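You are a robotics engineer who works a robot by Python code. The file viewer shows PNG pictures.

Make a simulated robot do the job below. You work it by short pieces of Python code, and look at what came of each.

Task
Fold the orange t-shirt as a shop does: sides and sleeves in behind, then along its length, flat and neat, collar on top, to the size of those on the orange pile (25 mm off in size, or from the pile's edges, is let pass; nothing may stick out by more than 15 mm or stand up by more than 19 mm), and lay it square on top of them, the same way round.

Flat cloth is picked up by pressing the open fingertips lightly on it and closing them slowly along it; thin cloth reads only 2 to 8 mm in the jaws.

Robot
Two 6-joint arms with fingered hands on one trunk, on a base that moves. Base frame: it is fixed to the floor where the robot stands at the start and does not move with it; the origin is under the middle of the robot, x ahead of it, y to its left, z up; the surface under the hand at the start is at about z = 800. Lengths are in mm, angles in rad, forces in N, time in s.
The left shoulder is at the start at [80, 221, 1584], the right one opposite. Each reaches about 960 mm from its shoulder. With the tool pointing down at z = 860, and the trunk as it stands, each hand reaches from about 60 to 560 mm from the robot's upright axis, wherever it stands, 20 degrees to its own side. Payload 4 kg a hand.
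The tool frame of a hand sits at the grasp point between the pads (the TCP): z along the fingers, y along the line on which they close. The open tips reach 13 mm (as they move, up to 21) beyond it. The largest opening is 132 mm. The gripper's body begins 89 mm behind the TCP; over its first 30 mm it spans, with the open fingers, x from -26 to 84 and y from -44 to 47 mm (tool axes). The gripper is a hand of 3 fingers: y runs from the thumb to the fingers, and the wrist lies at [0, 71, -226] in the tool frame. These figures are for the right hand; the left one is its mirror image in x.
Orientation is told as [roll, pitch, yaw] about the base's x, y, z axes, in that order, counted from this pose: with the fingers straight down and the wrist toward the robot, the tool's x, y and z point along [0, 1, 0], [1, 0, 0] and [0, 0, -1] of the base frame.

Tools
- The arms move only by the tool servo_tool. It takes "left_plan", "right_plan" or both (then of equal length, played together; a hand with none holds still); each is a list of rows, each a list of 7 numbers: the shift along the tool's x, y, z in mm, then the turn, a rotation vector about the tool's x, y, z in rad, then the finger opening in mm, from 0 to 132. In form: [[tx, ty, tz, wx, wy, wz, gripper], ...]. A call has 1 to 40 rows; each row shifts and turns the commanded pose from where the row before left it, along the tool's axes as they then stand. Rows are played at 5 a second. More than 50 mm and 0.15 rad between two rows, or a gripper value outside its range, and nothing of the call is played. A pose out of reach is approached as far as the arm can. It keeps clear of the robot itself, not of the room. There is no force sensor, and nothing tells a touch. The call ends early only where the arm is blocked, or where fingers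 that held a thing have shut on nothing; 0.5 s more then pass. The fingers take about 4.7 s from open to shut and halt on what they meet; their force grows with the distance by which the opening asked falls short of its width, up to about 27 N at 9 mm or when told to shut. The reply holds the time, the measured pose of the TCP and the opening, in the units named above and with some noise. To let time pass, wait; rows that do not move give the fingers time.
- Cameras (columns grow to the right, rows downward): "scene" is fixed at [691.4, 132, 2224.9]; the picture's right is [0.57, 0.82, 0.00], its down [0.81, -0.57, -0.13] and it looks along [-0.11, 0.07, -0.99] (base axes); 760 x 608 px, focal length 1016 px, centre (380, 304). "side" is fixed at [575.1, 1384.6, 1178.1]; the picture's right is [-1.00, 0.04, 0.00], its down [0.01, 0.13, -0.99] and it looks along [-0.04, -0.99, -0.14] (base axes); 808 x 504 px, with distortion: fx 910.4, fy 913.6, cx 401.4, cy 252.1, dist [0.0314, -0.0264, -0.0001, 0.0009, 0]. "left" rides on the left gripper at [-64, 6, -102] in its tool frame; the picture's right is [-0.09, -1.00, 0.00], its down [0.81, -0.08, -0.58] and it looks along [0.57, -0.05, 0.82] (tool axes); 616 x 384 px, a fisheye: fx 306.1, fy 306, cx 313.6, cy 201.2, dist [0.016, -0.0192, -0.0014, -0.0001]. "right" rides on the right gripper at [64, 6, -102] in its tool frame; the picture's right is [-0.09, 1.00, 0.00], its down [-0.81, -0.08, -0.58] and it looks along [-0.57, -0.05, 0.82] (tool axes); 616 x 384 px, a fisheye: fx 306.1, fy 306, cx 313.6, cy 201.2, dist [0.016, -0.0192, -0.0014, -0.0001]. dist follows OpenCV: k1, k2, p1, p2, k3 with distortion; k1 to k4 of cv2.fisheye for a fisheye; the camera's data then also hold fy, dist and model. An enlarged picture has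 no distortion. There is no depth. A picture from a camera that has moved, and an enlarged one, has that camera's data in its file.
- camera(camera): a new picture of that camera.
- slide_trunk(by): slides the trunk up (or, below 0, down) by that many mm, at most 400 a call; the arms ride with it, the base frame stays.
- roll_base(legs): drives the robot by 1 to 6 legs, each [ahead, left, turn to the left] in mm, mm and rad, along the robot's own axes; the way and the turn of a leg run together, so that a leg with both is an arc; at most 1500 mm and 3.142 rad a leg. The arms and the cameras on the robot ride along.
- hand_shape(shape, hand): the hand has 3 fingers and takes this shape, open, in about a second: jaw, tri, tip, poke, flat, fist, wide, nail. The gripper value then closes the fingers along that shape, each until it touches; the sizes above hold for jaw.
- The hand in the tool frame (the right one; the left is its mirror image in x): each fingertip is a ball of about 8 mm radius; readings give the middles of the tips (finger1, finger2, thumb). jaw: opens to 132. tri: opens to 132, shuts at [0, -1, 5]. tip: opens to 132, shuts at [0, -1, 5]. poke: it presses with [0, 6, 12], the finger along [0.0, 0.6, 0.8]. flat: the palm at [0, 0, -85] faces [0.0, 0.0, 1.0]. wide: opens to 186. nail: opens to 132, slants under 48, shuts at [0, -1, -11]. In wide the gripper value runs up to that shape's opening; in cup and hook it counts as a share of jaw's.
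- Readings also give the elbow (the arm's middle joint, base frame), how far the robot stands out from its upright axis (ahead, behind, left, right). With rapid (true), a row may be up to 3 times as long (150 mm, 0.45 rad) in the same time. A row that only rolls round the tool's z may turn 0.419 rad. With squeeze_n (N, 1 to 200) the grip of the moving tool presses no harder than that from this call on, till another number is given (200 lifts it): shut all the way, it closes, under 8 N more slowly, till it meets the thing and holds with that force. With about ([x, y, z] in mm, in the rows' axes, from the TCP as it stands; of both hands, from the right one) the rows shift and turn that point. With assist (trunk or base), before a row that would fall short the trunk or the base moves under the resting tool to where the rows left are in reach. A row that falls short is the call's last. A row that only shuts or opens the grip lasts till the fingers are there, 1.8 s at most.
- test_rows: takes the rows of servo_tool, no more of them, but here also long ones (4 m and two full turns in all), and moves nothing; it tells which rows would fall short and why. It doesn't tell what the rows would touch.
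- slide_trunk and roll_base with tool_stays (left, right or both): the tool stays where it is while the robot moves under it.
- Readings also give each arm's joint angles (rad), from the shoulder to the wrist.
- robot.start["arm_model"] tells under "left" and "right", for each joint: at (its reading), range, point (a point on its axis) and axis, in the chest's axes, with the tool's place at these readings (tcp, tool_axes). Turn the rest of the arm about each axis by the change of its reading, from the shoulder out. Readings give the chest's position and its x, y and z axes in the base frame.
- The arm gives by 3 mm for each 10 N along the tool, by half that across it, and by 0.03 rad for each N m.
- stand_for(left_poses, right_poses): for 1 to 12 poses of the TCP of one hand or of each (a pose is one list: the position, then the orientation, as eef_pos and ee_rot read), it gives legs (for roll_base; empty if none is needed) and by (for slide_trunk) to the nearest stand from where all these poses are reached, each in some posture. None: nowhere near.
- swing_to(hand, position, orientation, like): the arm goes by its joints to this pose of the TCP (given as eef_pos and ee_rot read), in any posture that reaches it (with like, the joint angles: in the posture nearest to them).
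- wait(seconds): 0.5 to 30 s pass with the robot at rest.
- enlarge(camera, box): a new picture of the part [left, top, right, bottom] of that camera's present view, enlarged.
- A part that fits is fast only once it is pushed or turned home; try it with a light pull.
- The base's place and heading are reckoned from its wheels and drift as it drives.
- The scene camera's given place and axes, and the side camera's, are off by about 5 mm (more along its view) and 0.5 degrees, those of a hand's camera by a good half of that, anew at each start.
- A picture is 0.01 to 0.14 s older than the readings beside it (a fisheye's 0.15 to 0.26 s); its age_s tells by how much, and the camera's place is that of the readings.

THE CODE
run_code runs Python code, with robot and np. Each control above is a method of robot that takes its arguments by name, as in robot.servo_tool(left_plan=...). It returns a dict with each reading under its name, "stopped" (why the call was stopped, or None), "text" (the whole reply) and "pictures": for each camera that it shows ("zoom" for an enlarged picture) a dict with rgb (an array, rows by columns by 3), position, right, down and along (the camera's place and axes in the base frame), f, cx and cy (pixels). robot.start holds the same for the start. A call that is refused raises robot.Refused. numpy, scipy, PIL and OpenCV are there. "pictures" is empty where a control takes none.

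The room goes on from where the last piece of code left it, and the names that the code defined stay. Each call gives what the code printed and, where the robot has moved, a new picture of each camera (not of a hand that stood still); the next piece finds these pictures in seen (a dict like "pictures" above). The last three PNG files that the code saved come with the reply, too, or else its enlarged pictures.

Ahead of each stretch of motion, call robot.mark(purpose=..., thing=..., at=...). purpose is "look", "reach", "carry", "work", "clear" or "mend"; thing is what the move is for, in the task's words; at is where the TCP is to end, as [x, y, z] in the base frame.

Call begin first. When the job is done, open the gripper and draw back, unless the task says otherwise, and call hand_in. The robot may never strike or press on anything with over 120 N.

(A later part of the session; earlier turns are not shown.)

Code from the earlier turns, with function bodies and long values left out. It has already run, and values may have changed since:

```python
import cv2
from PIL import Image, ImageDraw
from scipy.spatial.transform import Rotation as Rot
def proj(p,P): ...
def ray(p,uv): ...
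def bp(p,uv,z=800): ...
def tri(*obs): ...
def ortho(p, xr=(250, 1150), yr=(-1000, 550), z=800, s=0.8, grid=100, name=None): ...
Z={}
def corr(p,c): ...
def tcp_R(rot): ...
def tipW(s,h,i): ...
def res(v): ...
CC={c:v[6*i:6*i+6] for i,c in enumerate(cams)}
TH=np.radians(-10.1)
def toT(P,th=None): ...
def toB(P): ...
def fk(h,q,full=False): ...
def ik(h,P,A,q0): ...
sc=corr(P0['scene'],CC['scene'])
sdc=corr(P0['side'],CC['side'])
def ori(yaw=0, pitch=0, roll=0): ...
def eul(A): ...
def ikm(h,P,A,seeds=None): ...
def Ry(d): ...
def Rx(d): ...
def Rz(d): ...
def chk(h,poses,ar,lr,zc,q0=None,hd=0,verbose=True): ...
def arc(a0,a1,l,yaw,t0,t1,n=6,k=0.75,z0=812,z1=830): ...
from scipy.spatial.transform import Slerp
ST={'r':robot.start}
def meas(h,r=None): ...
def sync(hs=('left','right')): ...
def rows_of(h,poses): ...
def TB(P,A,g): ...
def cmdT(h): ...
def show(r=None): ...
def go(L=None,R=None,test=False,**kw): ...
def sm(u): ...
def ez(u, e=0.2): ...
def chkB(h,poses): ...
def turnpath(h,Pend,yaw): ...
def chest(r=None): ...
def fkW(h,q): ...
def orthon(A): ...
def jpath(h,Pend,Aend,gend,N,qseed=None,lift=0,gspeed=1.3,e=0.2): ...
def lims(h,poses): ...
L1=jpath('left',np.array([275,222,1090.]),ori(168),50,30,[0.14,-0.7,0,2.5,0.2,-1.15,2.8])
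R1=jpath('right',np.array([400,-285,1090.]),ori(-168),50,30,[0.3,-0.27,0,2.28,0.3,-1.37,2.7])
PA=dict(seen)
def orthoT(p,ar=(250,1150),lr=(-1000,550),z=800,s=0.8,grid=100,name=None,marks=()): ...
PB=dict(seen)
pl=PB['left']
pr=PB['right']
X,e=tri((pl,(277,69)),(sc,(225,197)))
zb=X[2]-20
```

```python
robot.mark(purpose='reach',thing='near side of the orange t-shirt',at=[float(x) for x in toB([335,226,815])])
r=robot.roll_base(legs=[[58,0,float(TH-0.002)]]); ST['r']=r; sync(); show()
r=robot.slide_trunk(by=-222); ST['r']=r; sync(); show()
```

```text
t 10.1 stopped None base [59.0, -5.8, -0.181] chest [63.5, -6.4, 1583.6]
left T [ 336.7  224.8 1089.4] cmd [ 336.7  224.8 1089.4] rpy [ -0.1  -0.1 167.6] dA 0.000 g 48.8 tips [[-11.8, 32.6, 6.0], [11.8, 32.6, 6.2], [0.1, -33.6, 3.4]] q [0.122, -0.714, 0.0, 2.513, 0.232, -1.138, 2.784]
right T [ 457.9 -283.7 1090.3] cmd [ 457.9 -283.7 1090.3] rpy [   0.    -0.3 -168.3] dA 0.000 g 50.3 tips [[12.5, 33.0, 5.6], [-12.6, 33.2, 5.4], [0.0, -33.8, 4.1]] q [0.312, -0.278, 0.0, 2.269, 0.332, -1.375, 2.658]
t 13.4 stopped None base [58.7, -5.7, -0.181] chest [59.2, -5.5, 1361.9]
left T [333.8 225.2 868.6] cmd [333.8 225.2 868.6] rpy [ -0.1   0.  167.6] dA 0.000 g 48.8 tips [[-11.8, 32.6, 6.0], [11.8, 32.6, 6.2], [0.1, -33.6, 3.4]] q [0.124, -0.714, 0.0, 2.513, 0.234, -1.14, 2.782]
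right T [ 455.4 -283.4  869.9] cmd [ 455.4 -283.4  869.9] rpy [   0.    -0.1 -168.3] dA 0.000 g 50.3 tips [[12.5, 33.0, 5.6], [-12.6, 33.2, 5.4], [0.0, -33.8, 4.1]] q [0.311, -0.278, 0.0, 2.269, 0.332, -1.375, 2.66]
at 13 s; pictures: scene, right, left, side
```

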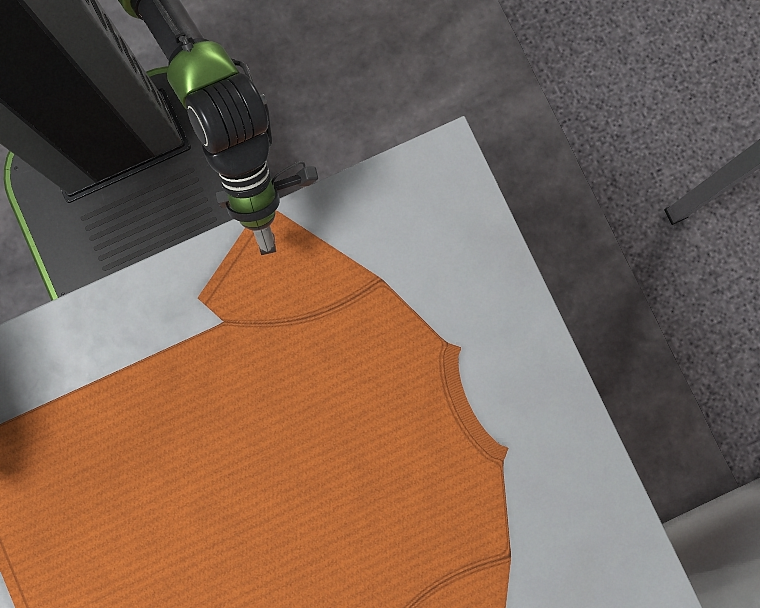

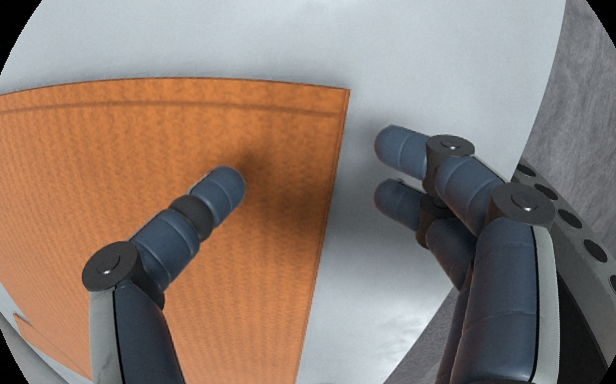

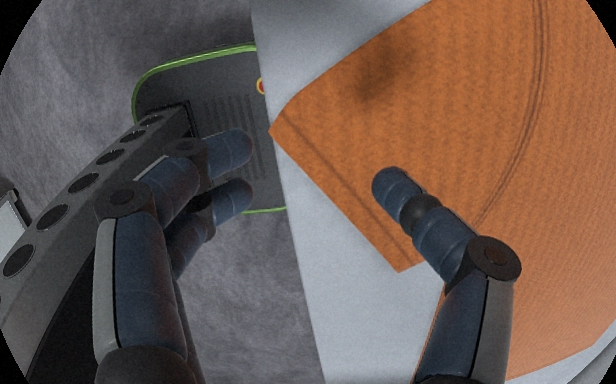

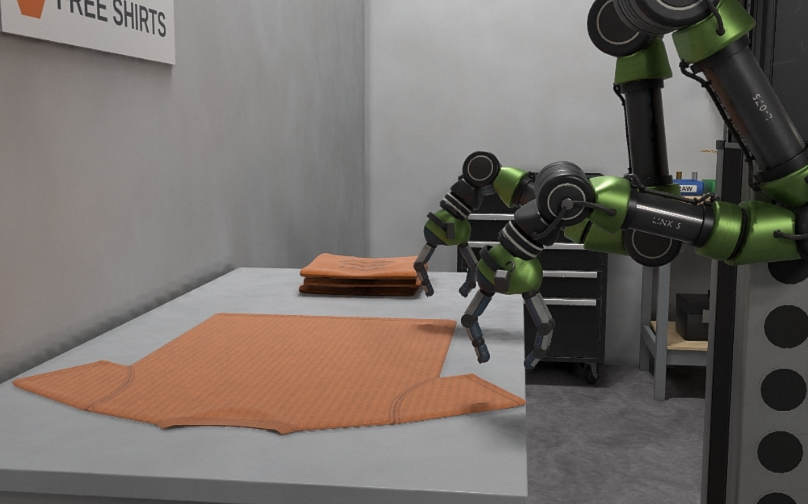

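```python
PC=dict(seen)
def tipview(h,name=None,box=(200,70,460,250)):
    z=robot.enlarge(camera=h,box=list(box))['pictures']['zoom']
    im=Image.fromarray(z['rgb']); d=ImageDraw.Draw(im)
    for i in range(3):
        X=tipW(ST['r'],h,i); u=proj(z,X); rr=8*z['f']/((X-z['position'])@z['along'])
        d.ellipse([u[0]-rr,u[1]-rr,u[0]+rr,u[1]+rr],outline=(0,255,0))
    if name: im.save(name)
    return z,im
zl,iml=tipview('left'); zr,imr=tipview('right')
def hcat(ims,name):
    W=sum(i.width for i in ims); H=max(i.height for i in ims); o=Image.new('RGB',(W,H)); x=0
    for i in ims: o.paste(i,(x,0)); x+=i.width
    o.save(name)
hcat([iml,imr],'a.png')
hcat([orthoT(PC['left'],(270,470),(100,320),z=804,s=3,grid=20),orthoT(PC['right'],(380,580),(-380,-160),z=804,s=3,grid=20)],'b.png')
```

```text
at 13 s; pictures: a.png, b.png
```

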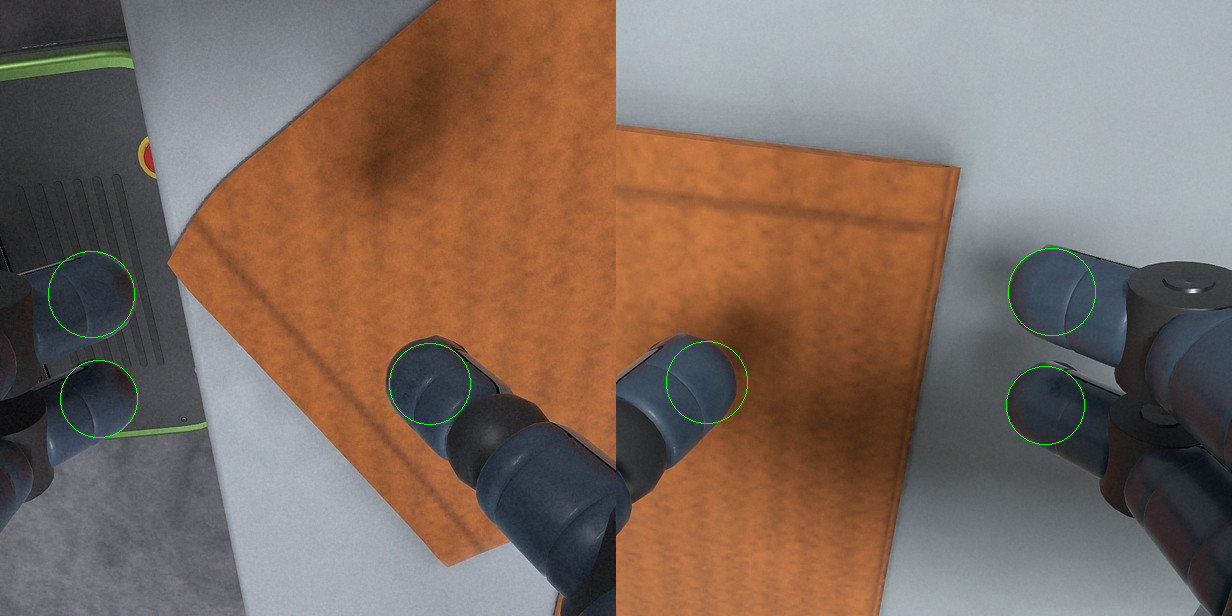

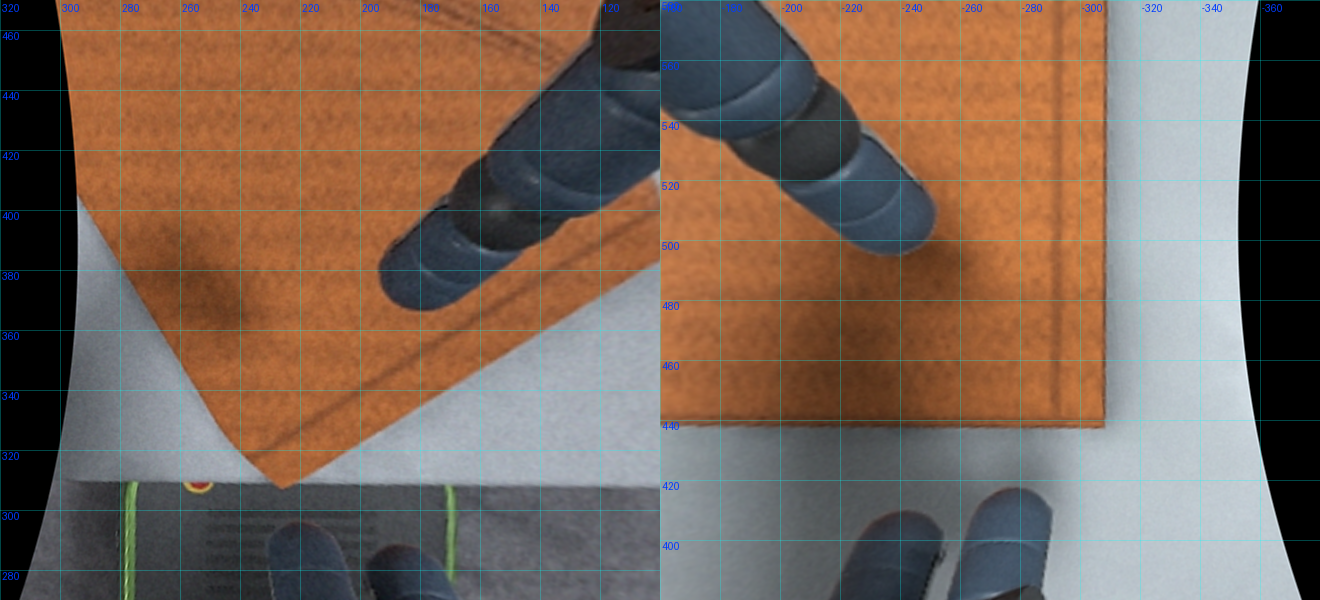

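```python
def line(h,P1,A1,g1,N,e=0.25):
    P0_,A0,g0=cmdT(h); sl=Slerp([0,1],Rot.from_matrix([A0,A1])); o=[]
    for i in range(1,N+1):
        u=float(ez(i/N,e)); u=min(u,1.0); o.append(TB(P0_+(np.array(P1)-P0_)*u,sl(u).as_matrix(),g0+(g1-g0)*u))
    return o
robot.mark(purpose='reach',thing='near sleeve and hem corner of the orange t-shirt',at=[float(x) for x in toB([339,225,815])])
L=line('left',[339,225,822],ori(168),50,4)+[TB([339,225,z],ori(168),50) for z in(818,815.5)]
R=line('right',[460,-283,822],ori(-168),50,4)+[TB([460,-283,z],ori(-168),50) for z in(818,815.5)]
r=go(L,R)
zl,iml=tipview('left'); zr,imr=tipview('right'); hcat([iml,imr],'a.png')
def sideview(P,w=140,name=None):
    u=proj(sdc,toB(np.array(P,float))); h=w*504/808
    x0=np.clip(u[0]-w/2,0,808-w); y0=np.clip(u[1]-h/2,0,504-h)
    z=robot.enlarge(camera='side',box=[float(x0),float(y0),float(x0+w),float(y0+h)])['pictures']['zoom']
    im=Image.fromarray(z['rgb'])
    if name: im.save(name)
    return corr(z,CC['side']),im
sideview([339,225,815],name='b.png'); sideview([460,-283,815],name='c.png')
```

```text
t 15.1 stopped None base [58.7, -5.7, -0.181] chest [58.9, -5.5, 1361.9]
left T [338.7 225.  815.8] cmd [339.  225.  815.5] rpy [ -0.1  -0.  168.1] dA 0.003 g 49.2 tips [[-11.8, 32.6, 6.0], [11.8, 32.6, 6.2], [0.1, -33.6, 3.4]] q [0.115, -0.705, 0.0, 2.356, 0.241, -0.991, 2.761]
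right T [ 459.5 -283.1  815.8] cmd [ 460.  -283.   815.5] rpy [   0.1    0.  -167.8] dA 0.004 g 50.7 tips [[12.5, 33.0, 5.6], [-12.6, 33.2, 5.4], [0.0, -33.8, 4.1]] q [0.305, -0.302, 0.0, 2.126, 0.349, -1.216, 2.597]
at 15 s; pictures: scene, right, left, side, a.png, b.png, c.png
```

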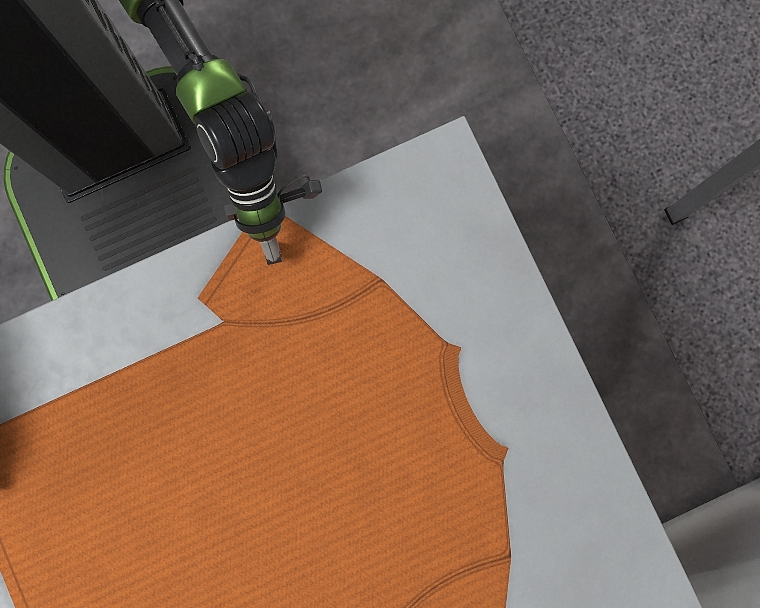

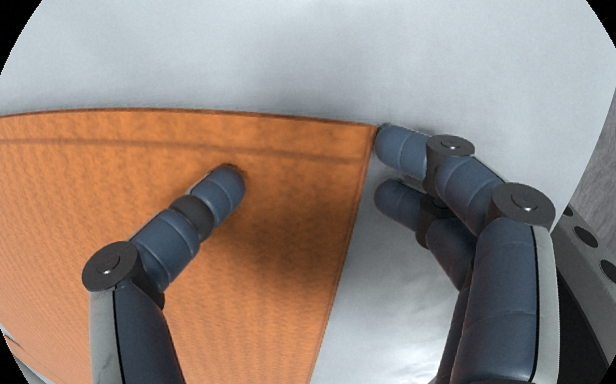

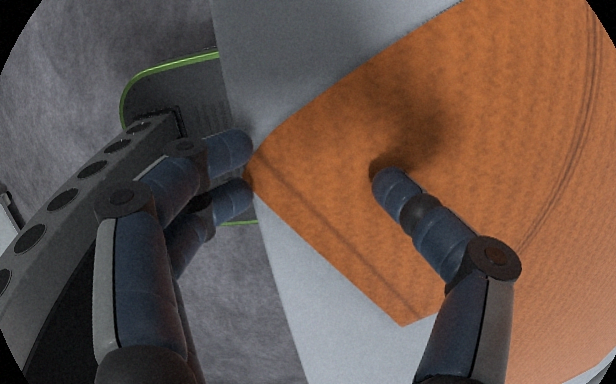

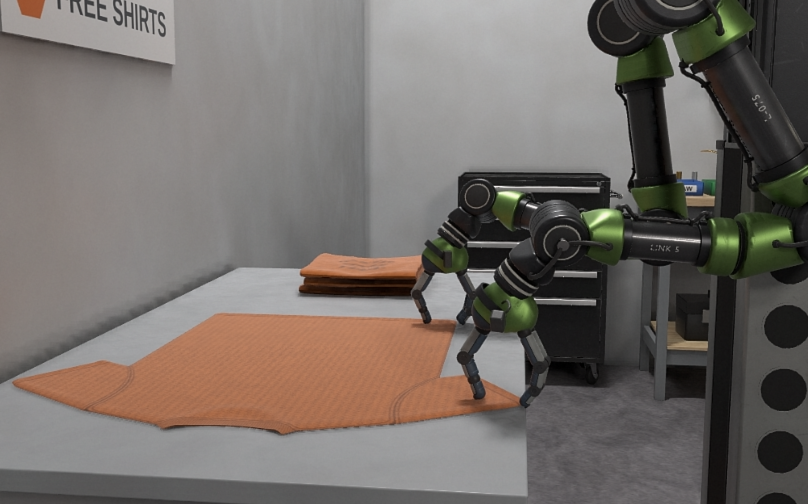

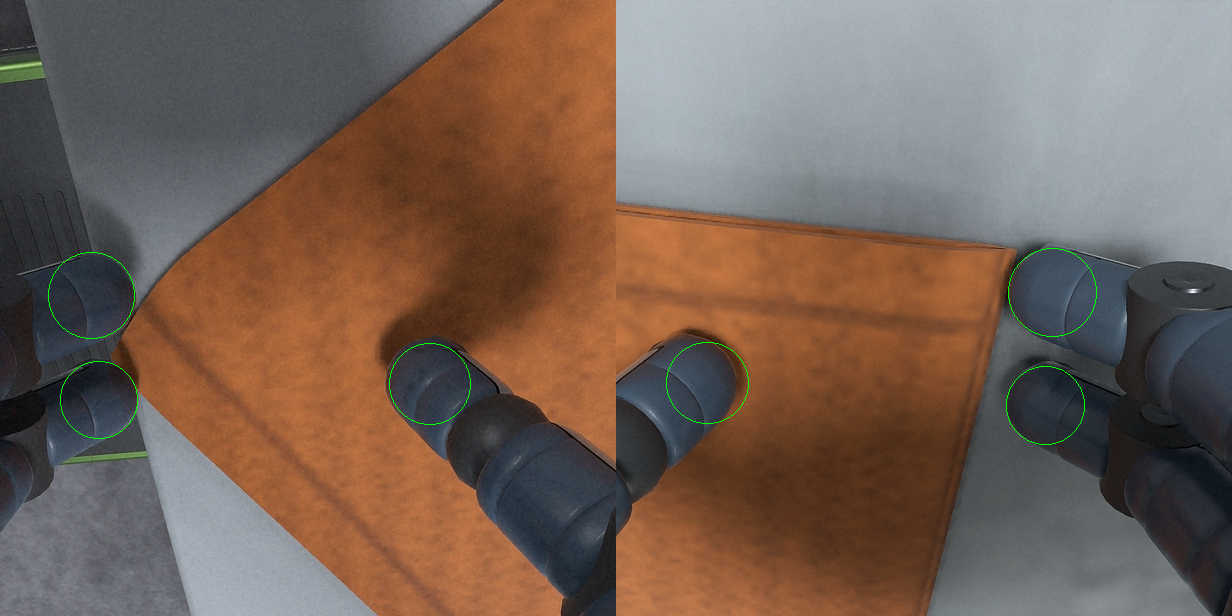

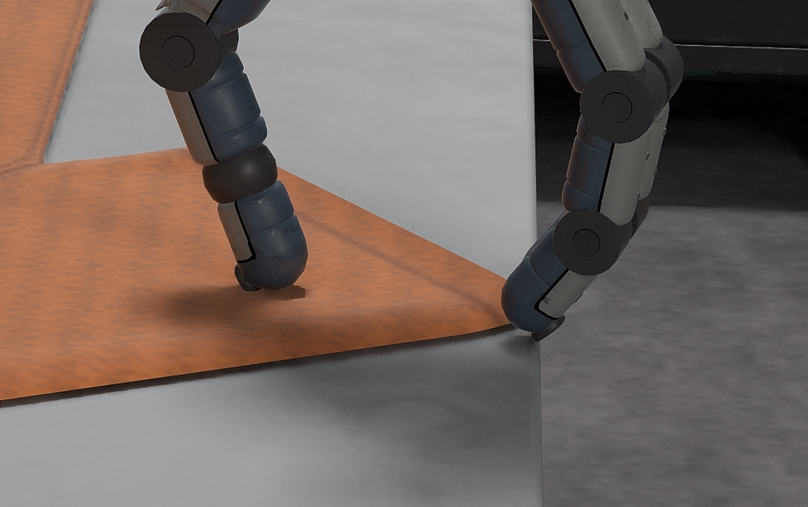

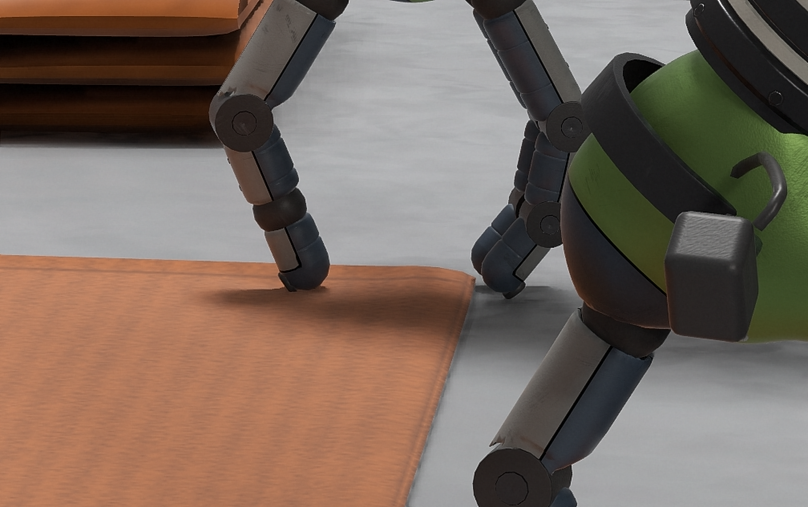

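```python
r=go([TB([343,225,815],ori(168),50),TB([343,225,812.5],ori(168),50)],[TB([460,-282,814.5],ori(-168),50),TB([460,-282,812.5],ori(-168),50)])
_,i1=sideview([339,225,815]); _,i2=sideview([460,-283,815]); hcat([i1,i2],'b.png')
```

```text
t 16.1 stopped None base [58.6, -5.7, -0.181] chest [58.0, -5.3, 1362.0]
left T [342.6 224.6 814.7] cmd [343.  225.  812.5] rpy [ -0.1   0.2 168.1] dA 0.004 g 49.6 tips [[-12.2, 33.0, 5.1], [11.5, 32.2, 4.6], [0.0, -33.4, 3.3]] q [0.108, -0.693, 0.0, 2.347, 0.237, -0.99, 2.768]
right T [ 459.6 -282.8  815. ] cmd [ 460.  -282.   812.5] rpy [   0.1    0.4 -167.8] dA 0.008 g 50.7 tips [[12.5, 33.0, 5.6], [-12.6, 33.2, 5.4], [0.0, -33.8, 4.1]] q [0.305, -0.305, 0.0, 2.124, 0.353, -1.204, 2.595]
at 16 s; pictures: scene, left, side, b.png
```

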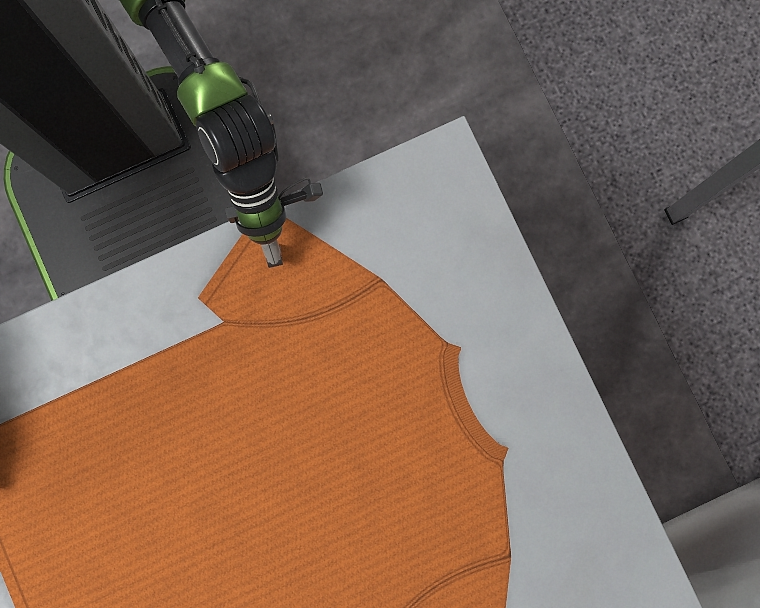

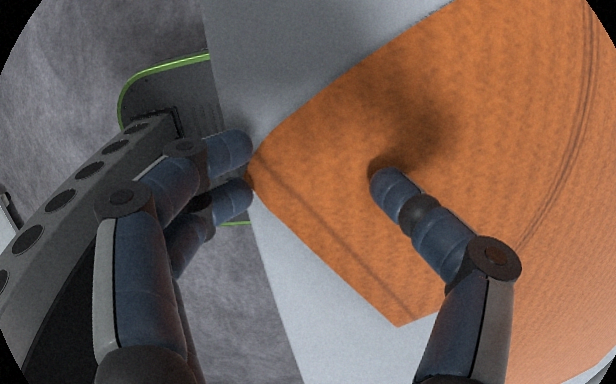

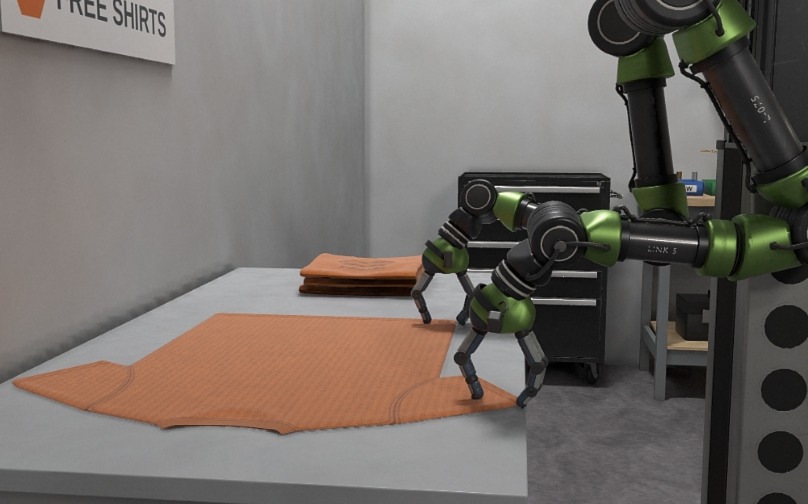

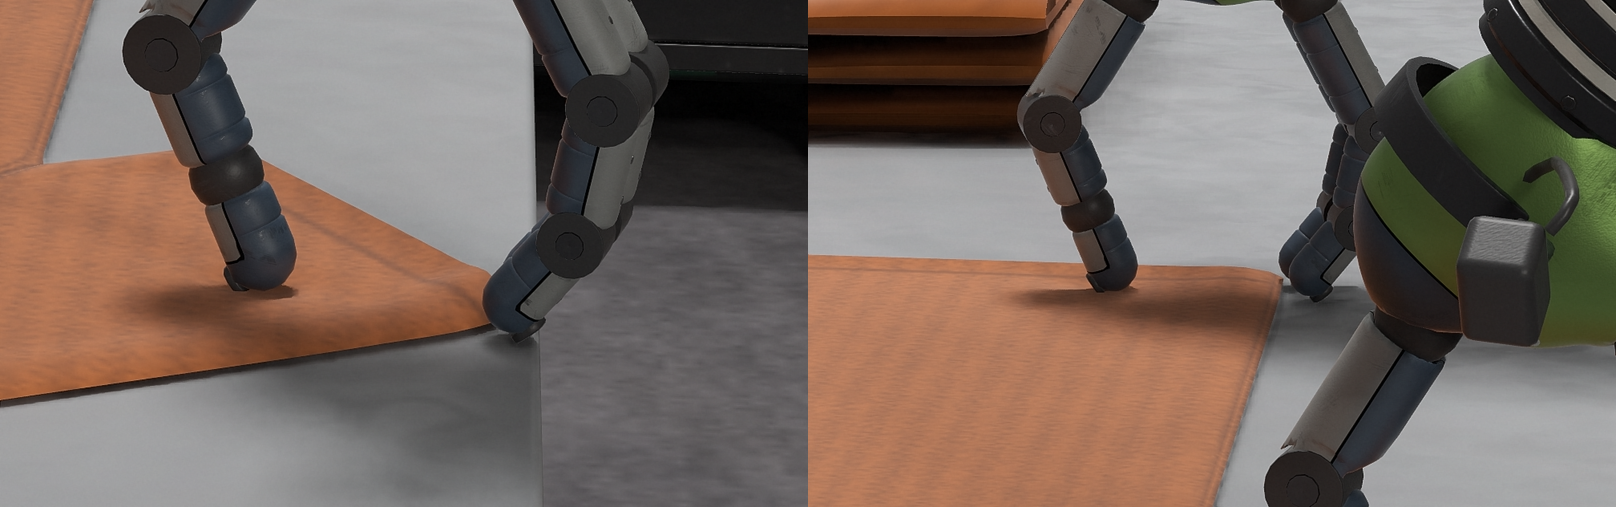

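```python
def closing(h,gs,A1=None,z1=None,stay=-1,frac=1.0):
    # stay=-1: thumb stays put; +1: fingers stay put
    P,A,g=cmdT(h); A1=A if A1 is None else A1; P=P.copy()
    if z1 is not None: P[2]=z1
    d=A1[:,1].copy(); d[2]=0; d/=np.linalg.norm(d)
    return [TB(P+stay*frac*d*(g-max(gi,4))/2,A1,gi) for gi in gs]
robot.mark(purpose='reach',thing='near sleeve and hem corner of the orange t-shirt',at=[float(x) for x in toB([365,220,812])])
gs=[50,45,40,35,30,25]
r=go(closing('left',gs,Ry(3)@ori(168),811.5),closing('right',gs,Ry(3)@ori(-168),811.5))
_,i1=sideview([350,225,815]); _,i2=sideview([470,-283,815]); hcat([i1,i2],'b.png')
```

```text
t 18.0 stopped None base [58.6, -5.7, -0.181] chest [57.9, -5.3, 1362.1]
left T [354.7 222.3 814.7] cmd [355.2 222.4 811.5] rpy [  0.6  -2.5 168.1] dA 0.008 g 24.1 tips [[-11.4, 20.3, 4.6], [11.2, 19.5, 4.7], [0.0, -16.7, 2.7]] q [0.08, -0.621, 0.0, 2.325, 0.202, -1.08, 2.826]
right T [ 470.9 -279.3  812.3] cmd [ 472.2 -279.4  811.5] rpy [  -0.5   -2.8 -167.8] dA 0.004 g 16.3 tips [[12.5, 10.5, 1.7], [-12.1, 9.4, 3.0], [0.1, -7.7, -0.6]] q [0.267, -0.243, 0.0, 2.075, 0.307, -1.258, 2.651]
at 18 s; pictures: scene, right, left, side, b.png
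```

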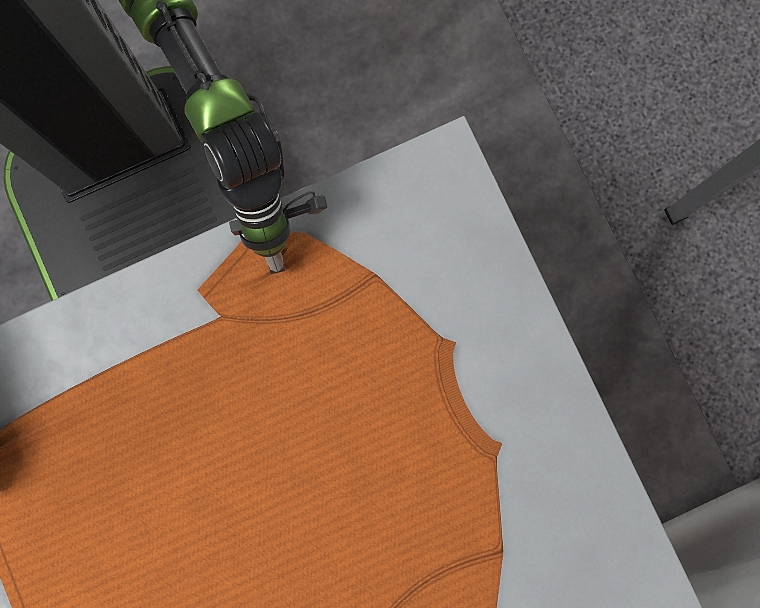

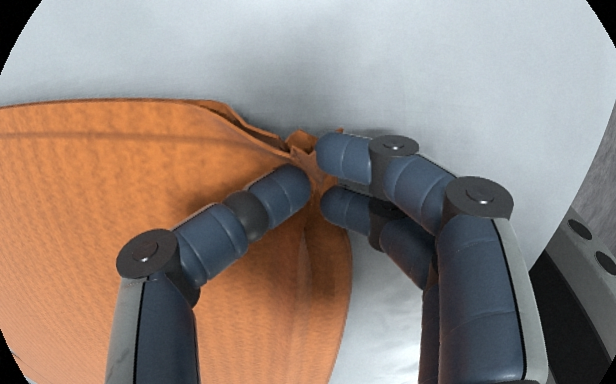

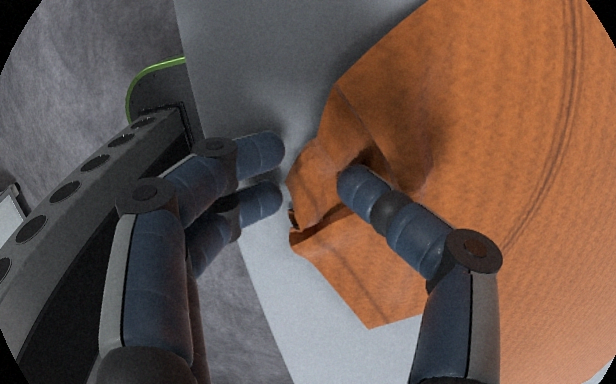

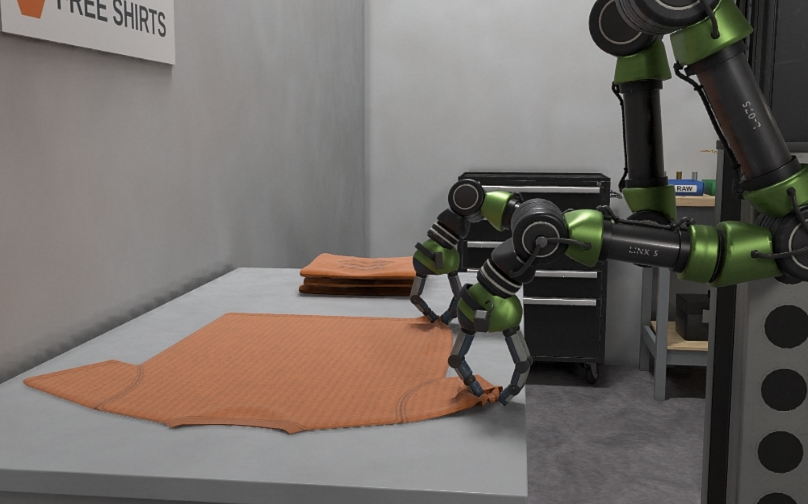

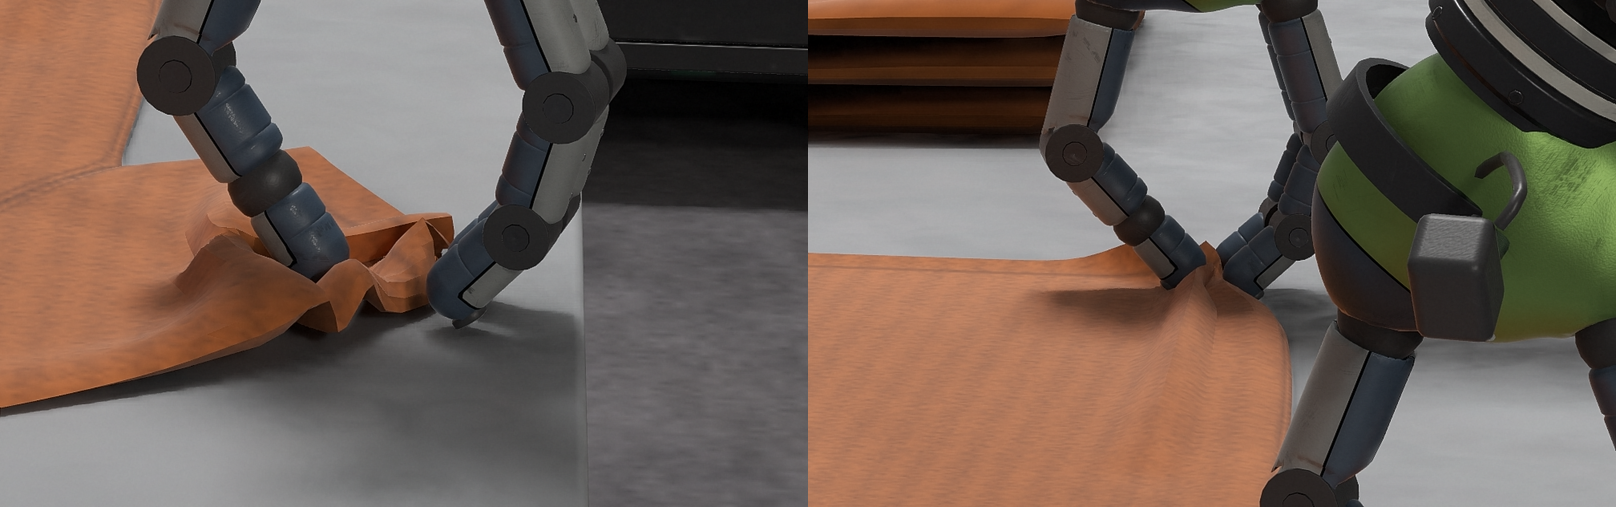

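```python
zl,iml=tipview('left'); zr,imr=tipview('right'); hcat([iml,imr],'a.png')
def sceneT(name=None,z=804,ar=(280,1100),lr=(-400,480),s=1.1,grid=50,marks=()):
    p=corr(robot.camera(camera='scene')['pictures']['scene'],CC['scene'])
    return orthoT(p,ar,lr,z=z,s=s,grid=grid,name=name,marks=marks)
sceneT('b.png',marks=[(607.5,401.6),(761.6,400.5),(473.7,342.4),(434.6,114.1),(386.8,94.3)])
```

```text
at 18 s; pictures: a.png, b.png
```

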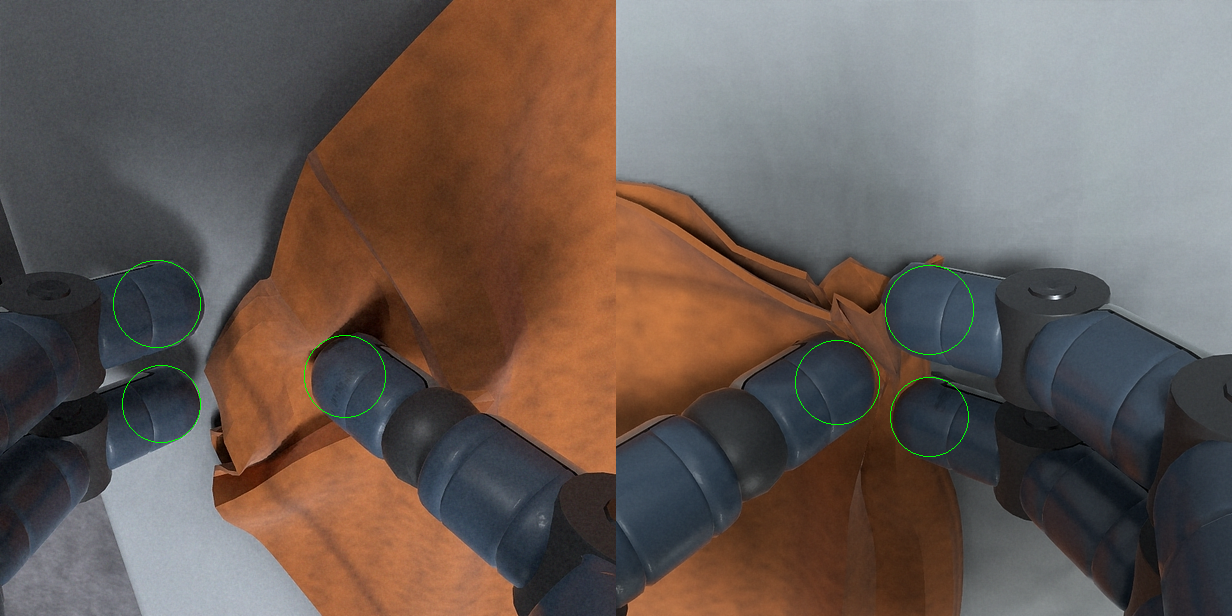

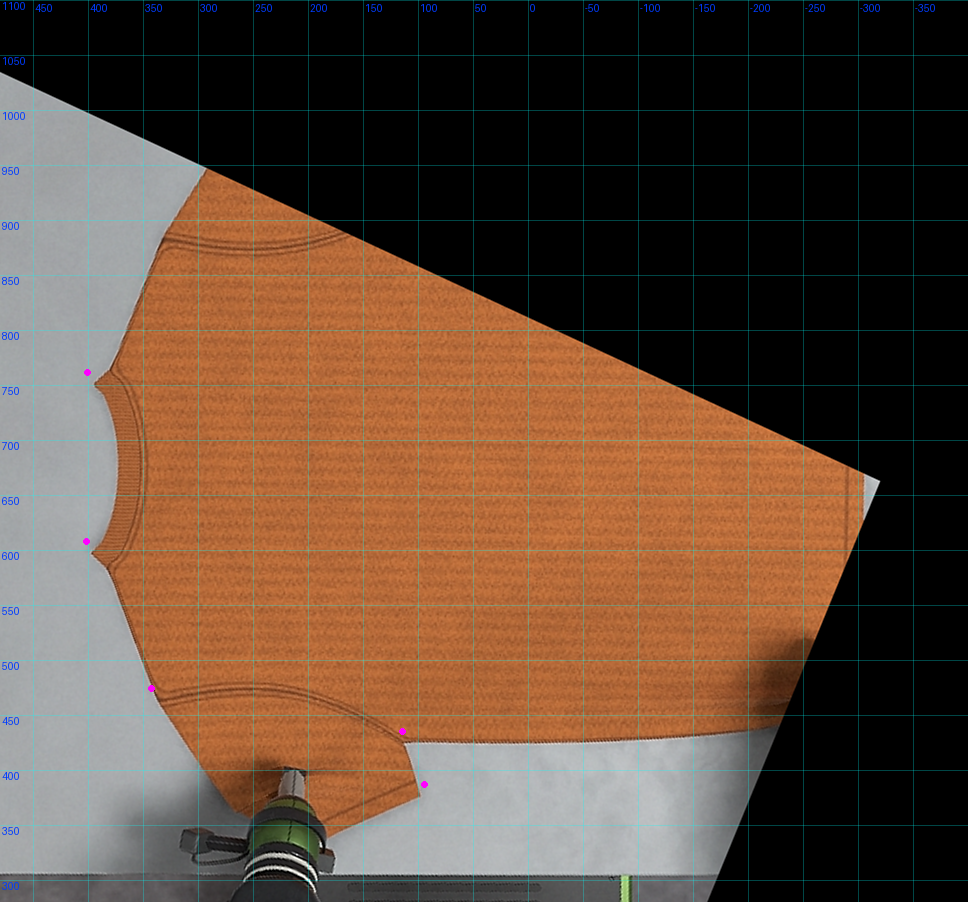

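```python
gs=[20,15,10,5,0,0,0]
Lc=closing('left',gs,None,812.5,frac=0.8); Rc=closing('right',gs,None,811.5,frac=0.0)
r=go(Lc,Rc)
zl,iml=tipview('left'); zr,imr=tipview('right'); hcat([iml,imr],'a.png')
_,i1=sideview([360,225,815]); _,i2=sideview([470,-283,815]); hcat([i1,i2],'b.png')
```

```text
t 20.0 stopped None base [58.7, -5.7, -0.181] chest [59.0, -5.3, 1361.9]
left T [363.2 220.8 812.6] cmd [363.4 220.6 812.5] rpy [  0.7  -2.8 168.1] dA 0.003 g 7.8 tips [[-12.2, 7.2, 2.6], [10.8, 6.0, 2.8], [0.1, -6.3, -0.2]] q [0.068, -0.595, 0.0, 2.309, 0.192, -1.091, 2.843]
right T [ 471.8 -279.2  812.2] cmd [ 472.2 -279.4  811.5] rpy [  -0.5   -2.9 -167.8] dA 0.004 g 11.1 tips [[11.7, 7.0, 1.6], [-12.3, 6.9, 2.3], [0.1, -5.7, 0.2]] q [0.267, -0.243, 0.0, 2.077, 0.307, -1.26, 2.651]
at 22 s; pictures: scene, right, left, side, a.png, b.png
```

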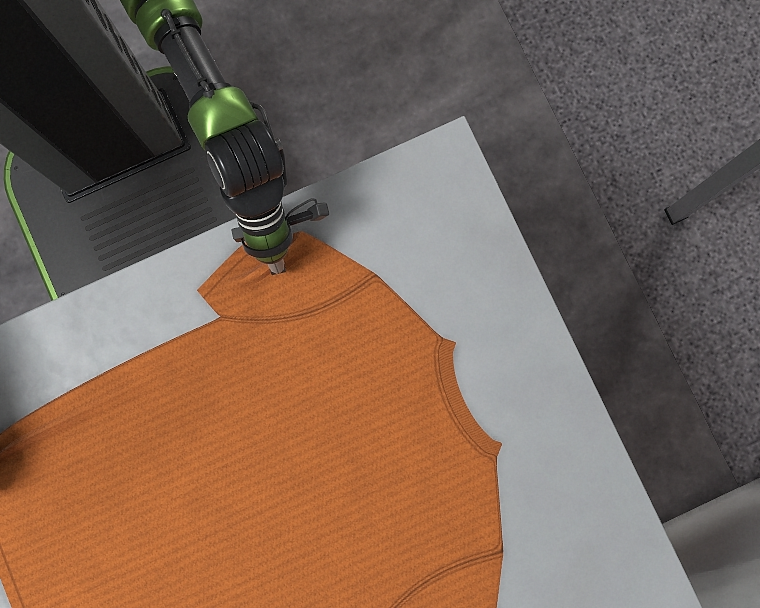

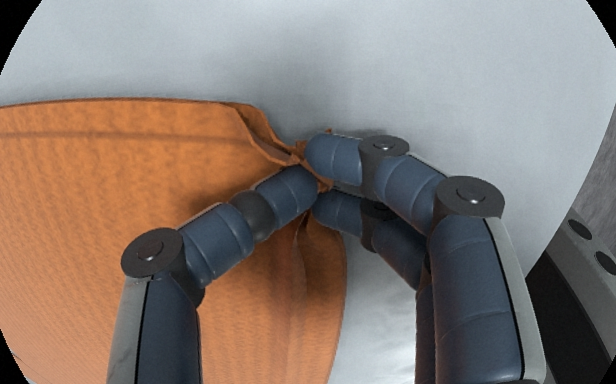

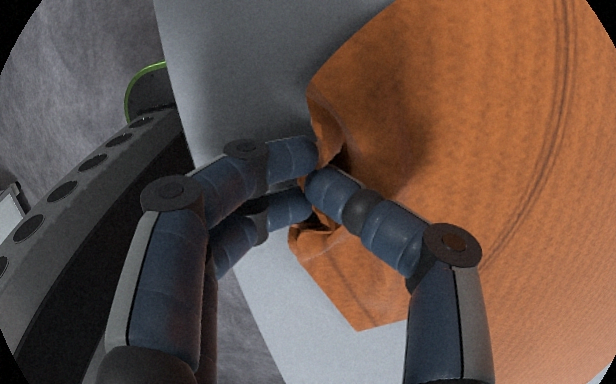

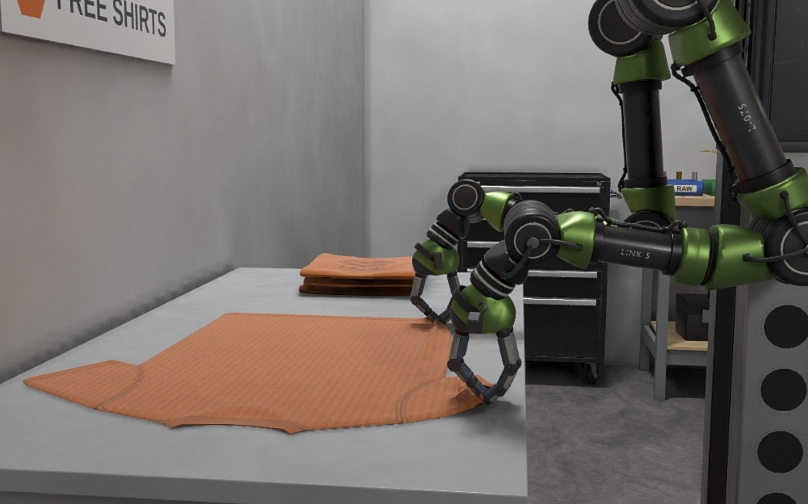

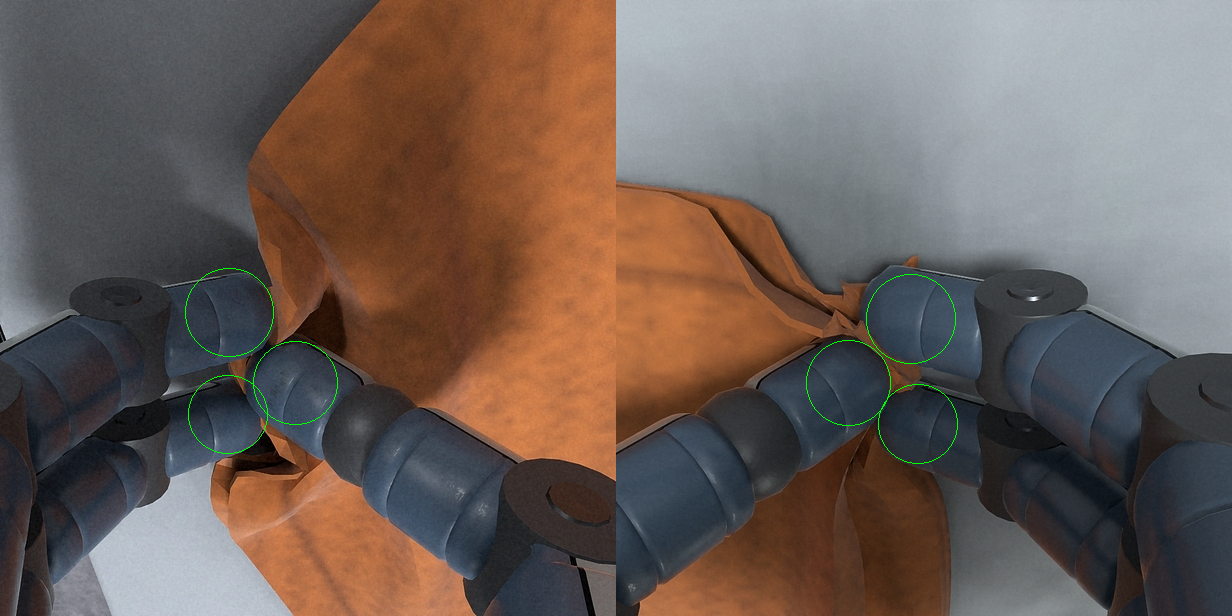

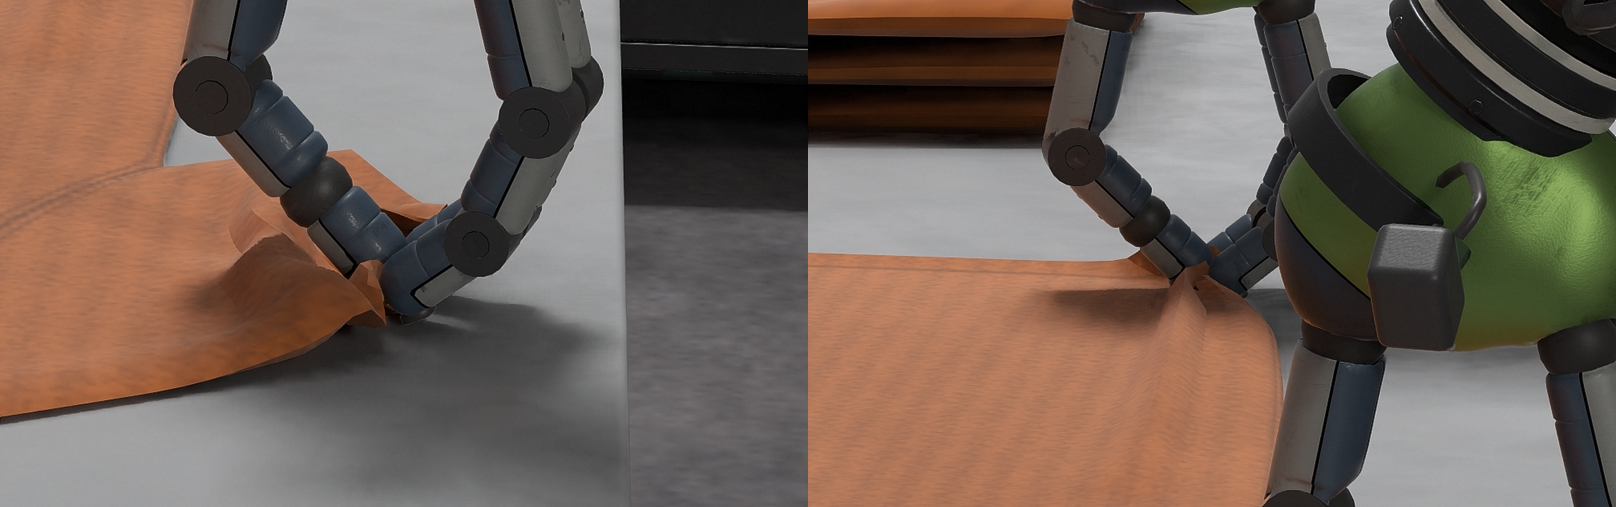

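```python
def arcT(h,a0,a1,l0,l1,z0,z1,H,yaw,t0,t1,us,g=0):
    o=[]
    for u in us:
        th=np.pi*u
        o.append(TB([(a0+a1)/2-(a1-a0)/2*np.cos(th),l0+(l1-l0)*u,z0+(z1-z0)*u+H*np.sin(th)],Ry(t0+(t1-t0)*u)@ori(yaw),g))
    return o
robot.mark(purpose='work',thing='near side and sleeve of the orange t-shirt',at=[float(x) for x in toB([712,221,828])])
FL=dict(a0=363.4,a1=712,l0=220.6,l1=221,z0=812.5,z1=830,H=150,yaw=168,t0=3,t1=22)
FR=dict(a0=472.2,a1=600,l0=-279.4,l1=-281,z0=811.5,z1=828,H=58,yaw=-168,t0=3,t1=22)
us=[0.015,0.04,0.08,0.12,0.16,0.2,0.24,0.28,0.32,0.36,0.39,0.41]
r=go(arcT('left',us=us,**FL),arcT('right',us=us,**FR))
```

```text
t 25.4 stopped None base [58.7, -5.7, -0.181] chest [61.3, -5.8, 1361.8]
left T [489.2 220.5 962.8] cmd [489.1 220.8 963.7] rpy [  2.2 -10.5 168. ] dA 0.004 g 6.7 tips [[-12.0, 5.9, 2.6], [10.8, 6.0, 2.8], [-0.1, -5.4, -0.2]] q [0.035, 0.028, 0.0, 2.311, 0.152, -1.836, 2.997]
right T [ 518.3 -280.4  873.4] cmd [ 518.3 -280.1  874. ] rpy [  -2.   -10.5 -167.6] dA 0.007 g 10.0 tips [[11.7, 7.0, 1.6], [-12.7, 7.1, 3.9], [0.1, -5.7, 0.2]] q [0.211, 0.003, 0.0, 2.04, 0.234, -1.576, 2.78]
at 26 s; pictures: scene, right, left, side
```

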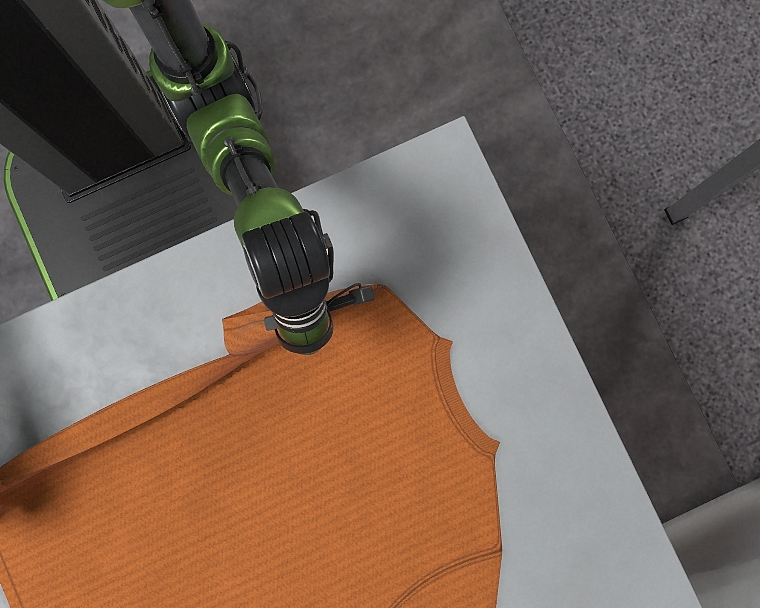

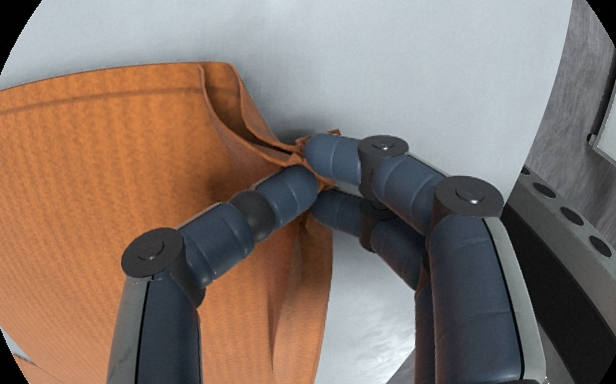

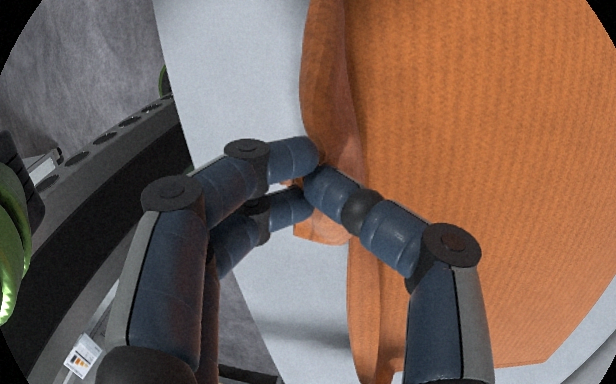

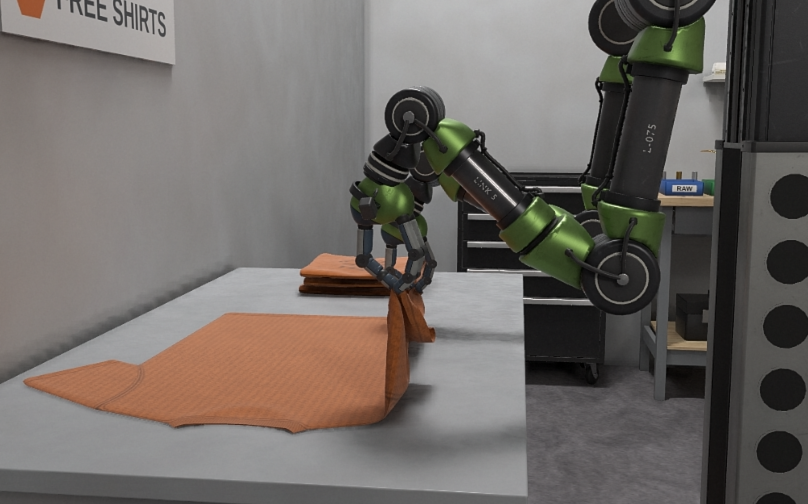

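```python
_,i1=sideview([500,200,880],w=260,name='a.png')
z1=robot.enlarge(camera='right',box=[130,20,430,384])['pictures']['zoom']; z2=robot.enlarge(camera='left',box=[200,0,480,384])['pictures']['zoom']
hcat([Image.fromarray(z1['rgb']),Image.fromarray(z2['rgb'])],'b.png')
sceneT('c.png')
```

```text
at 31 s; pictures: a.png, b.png, c.png
```

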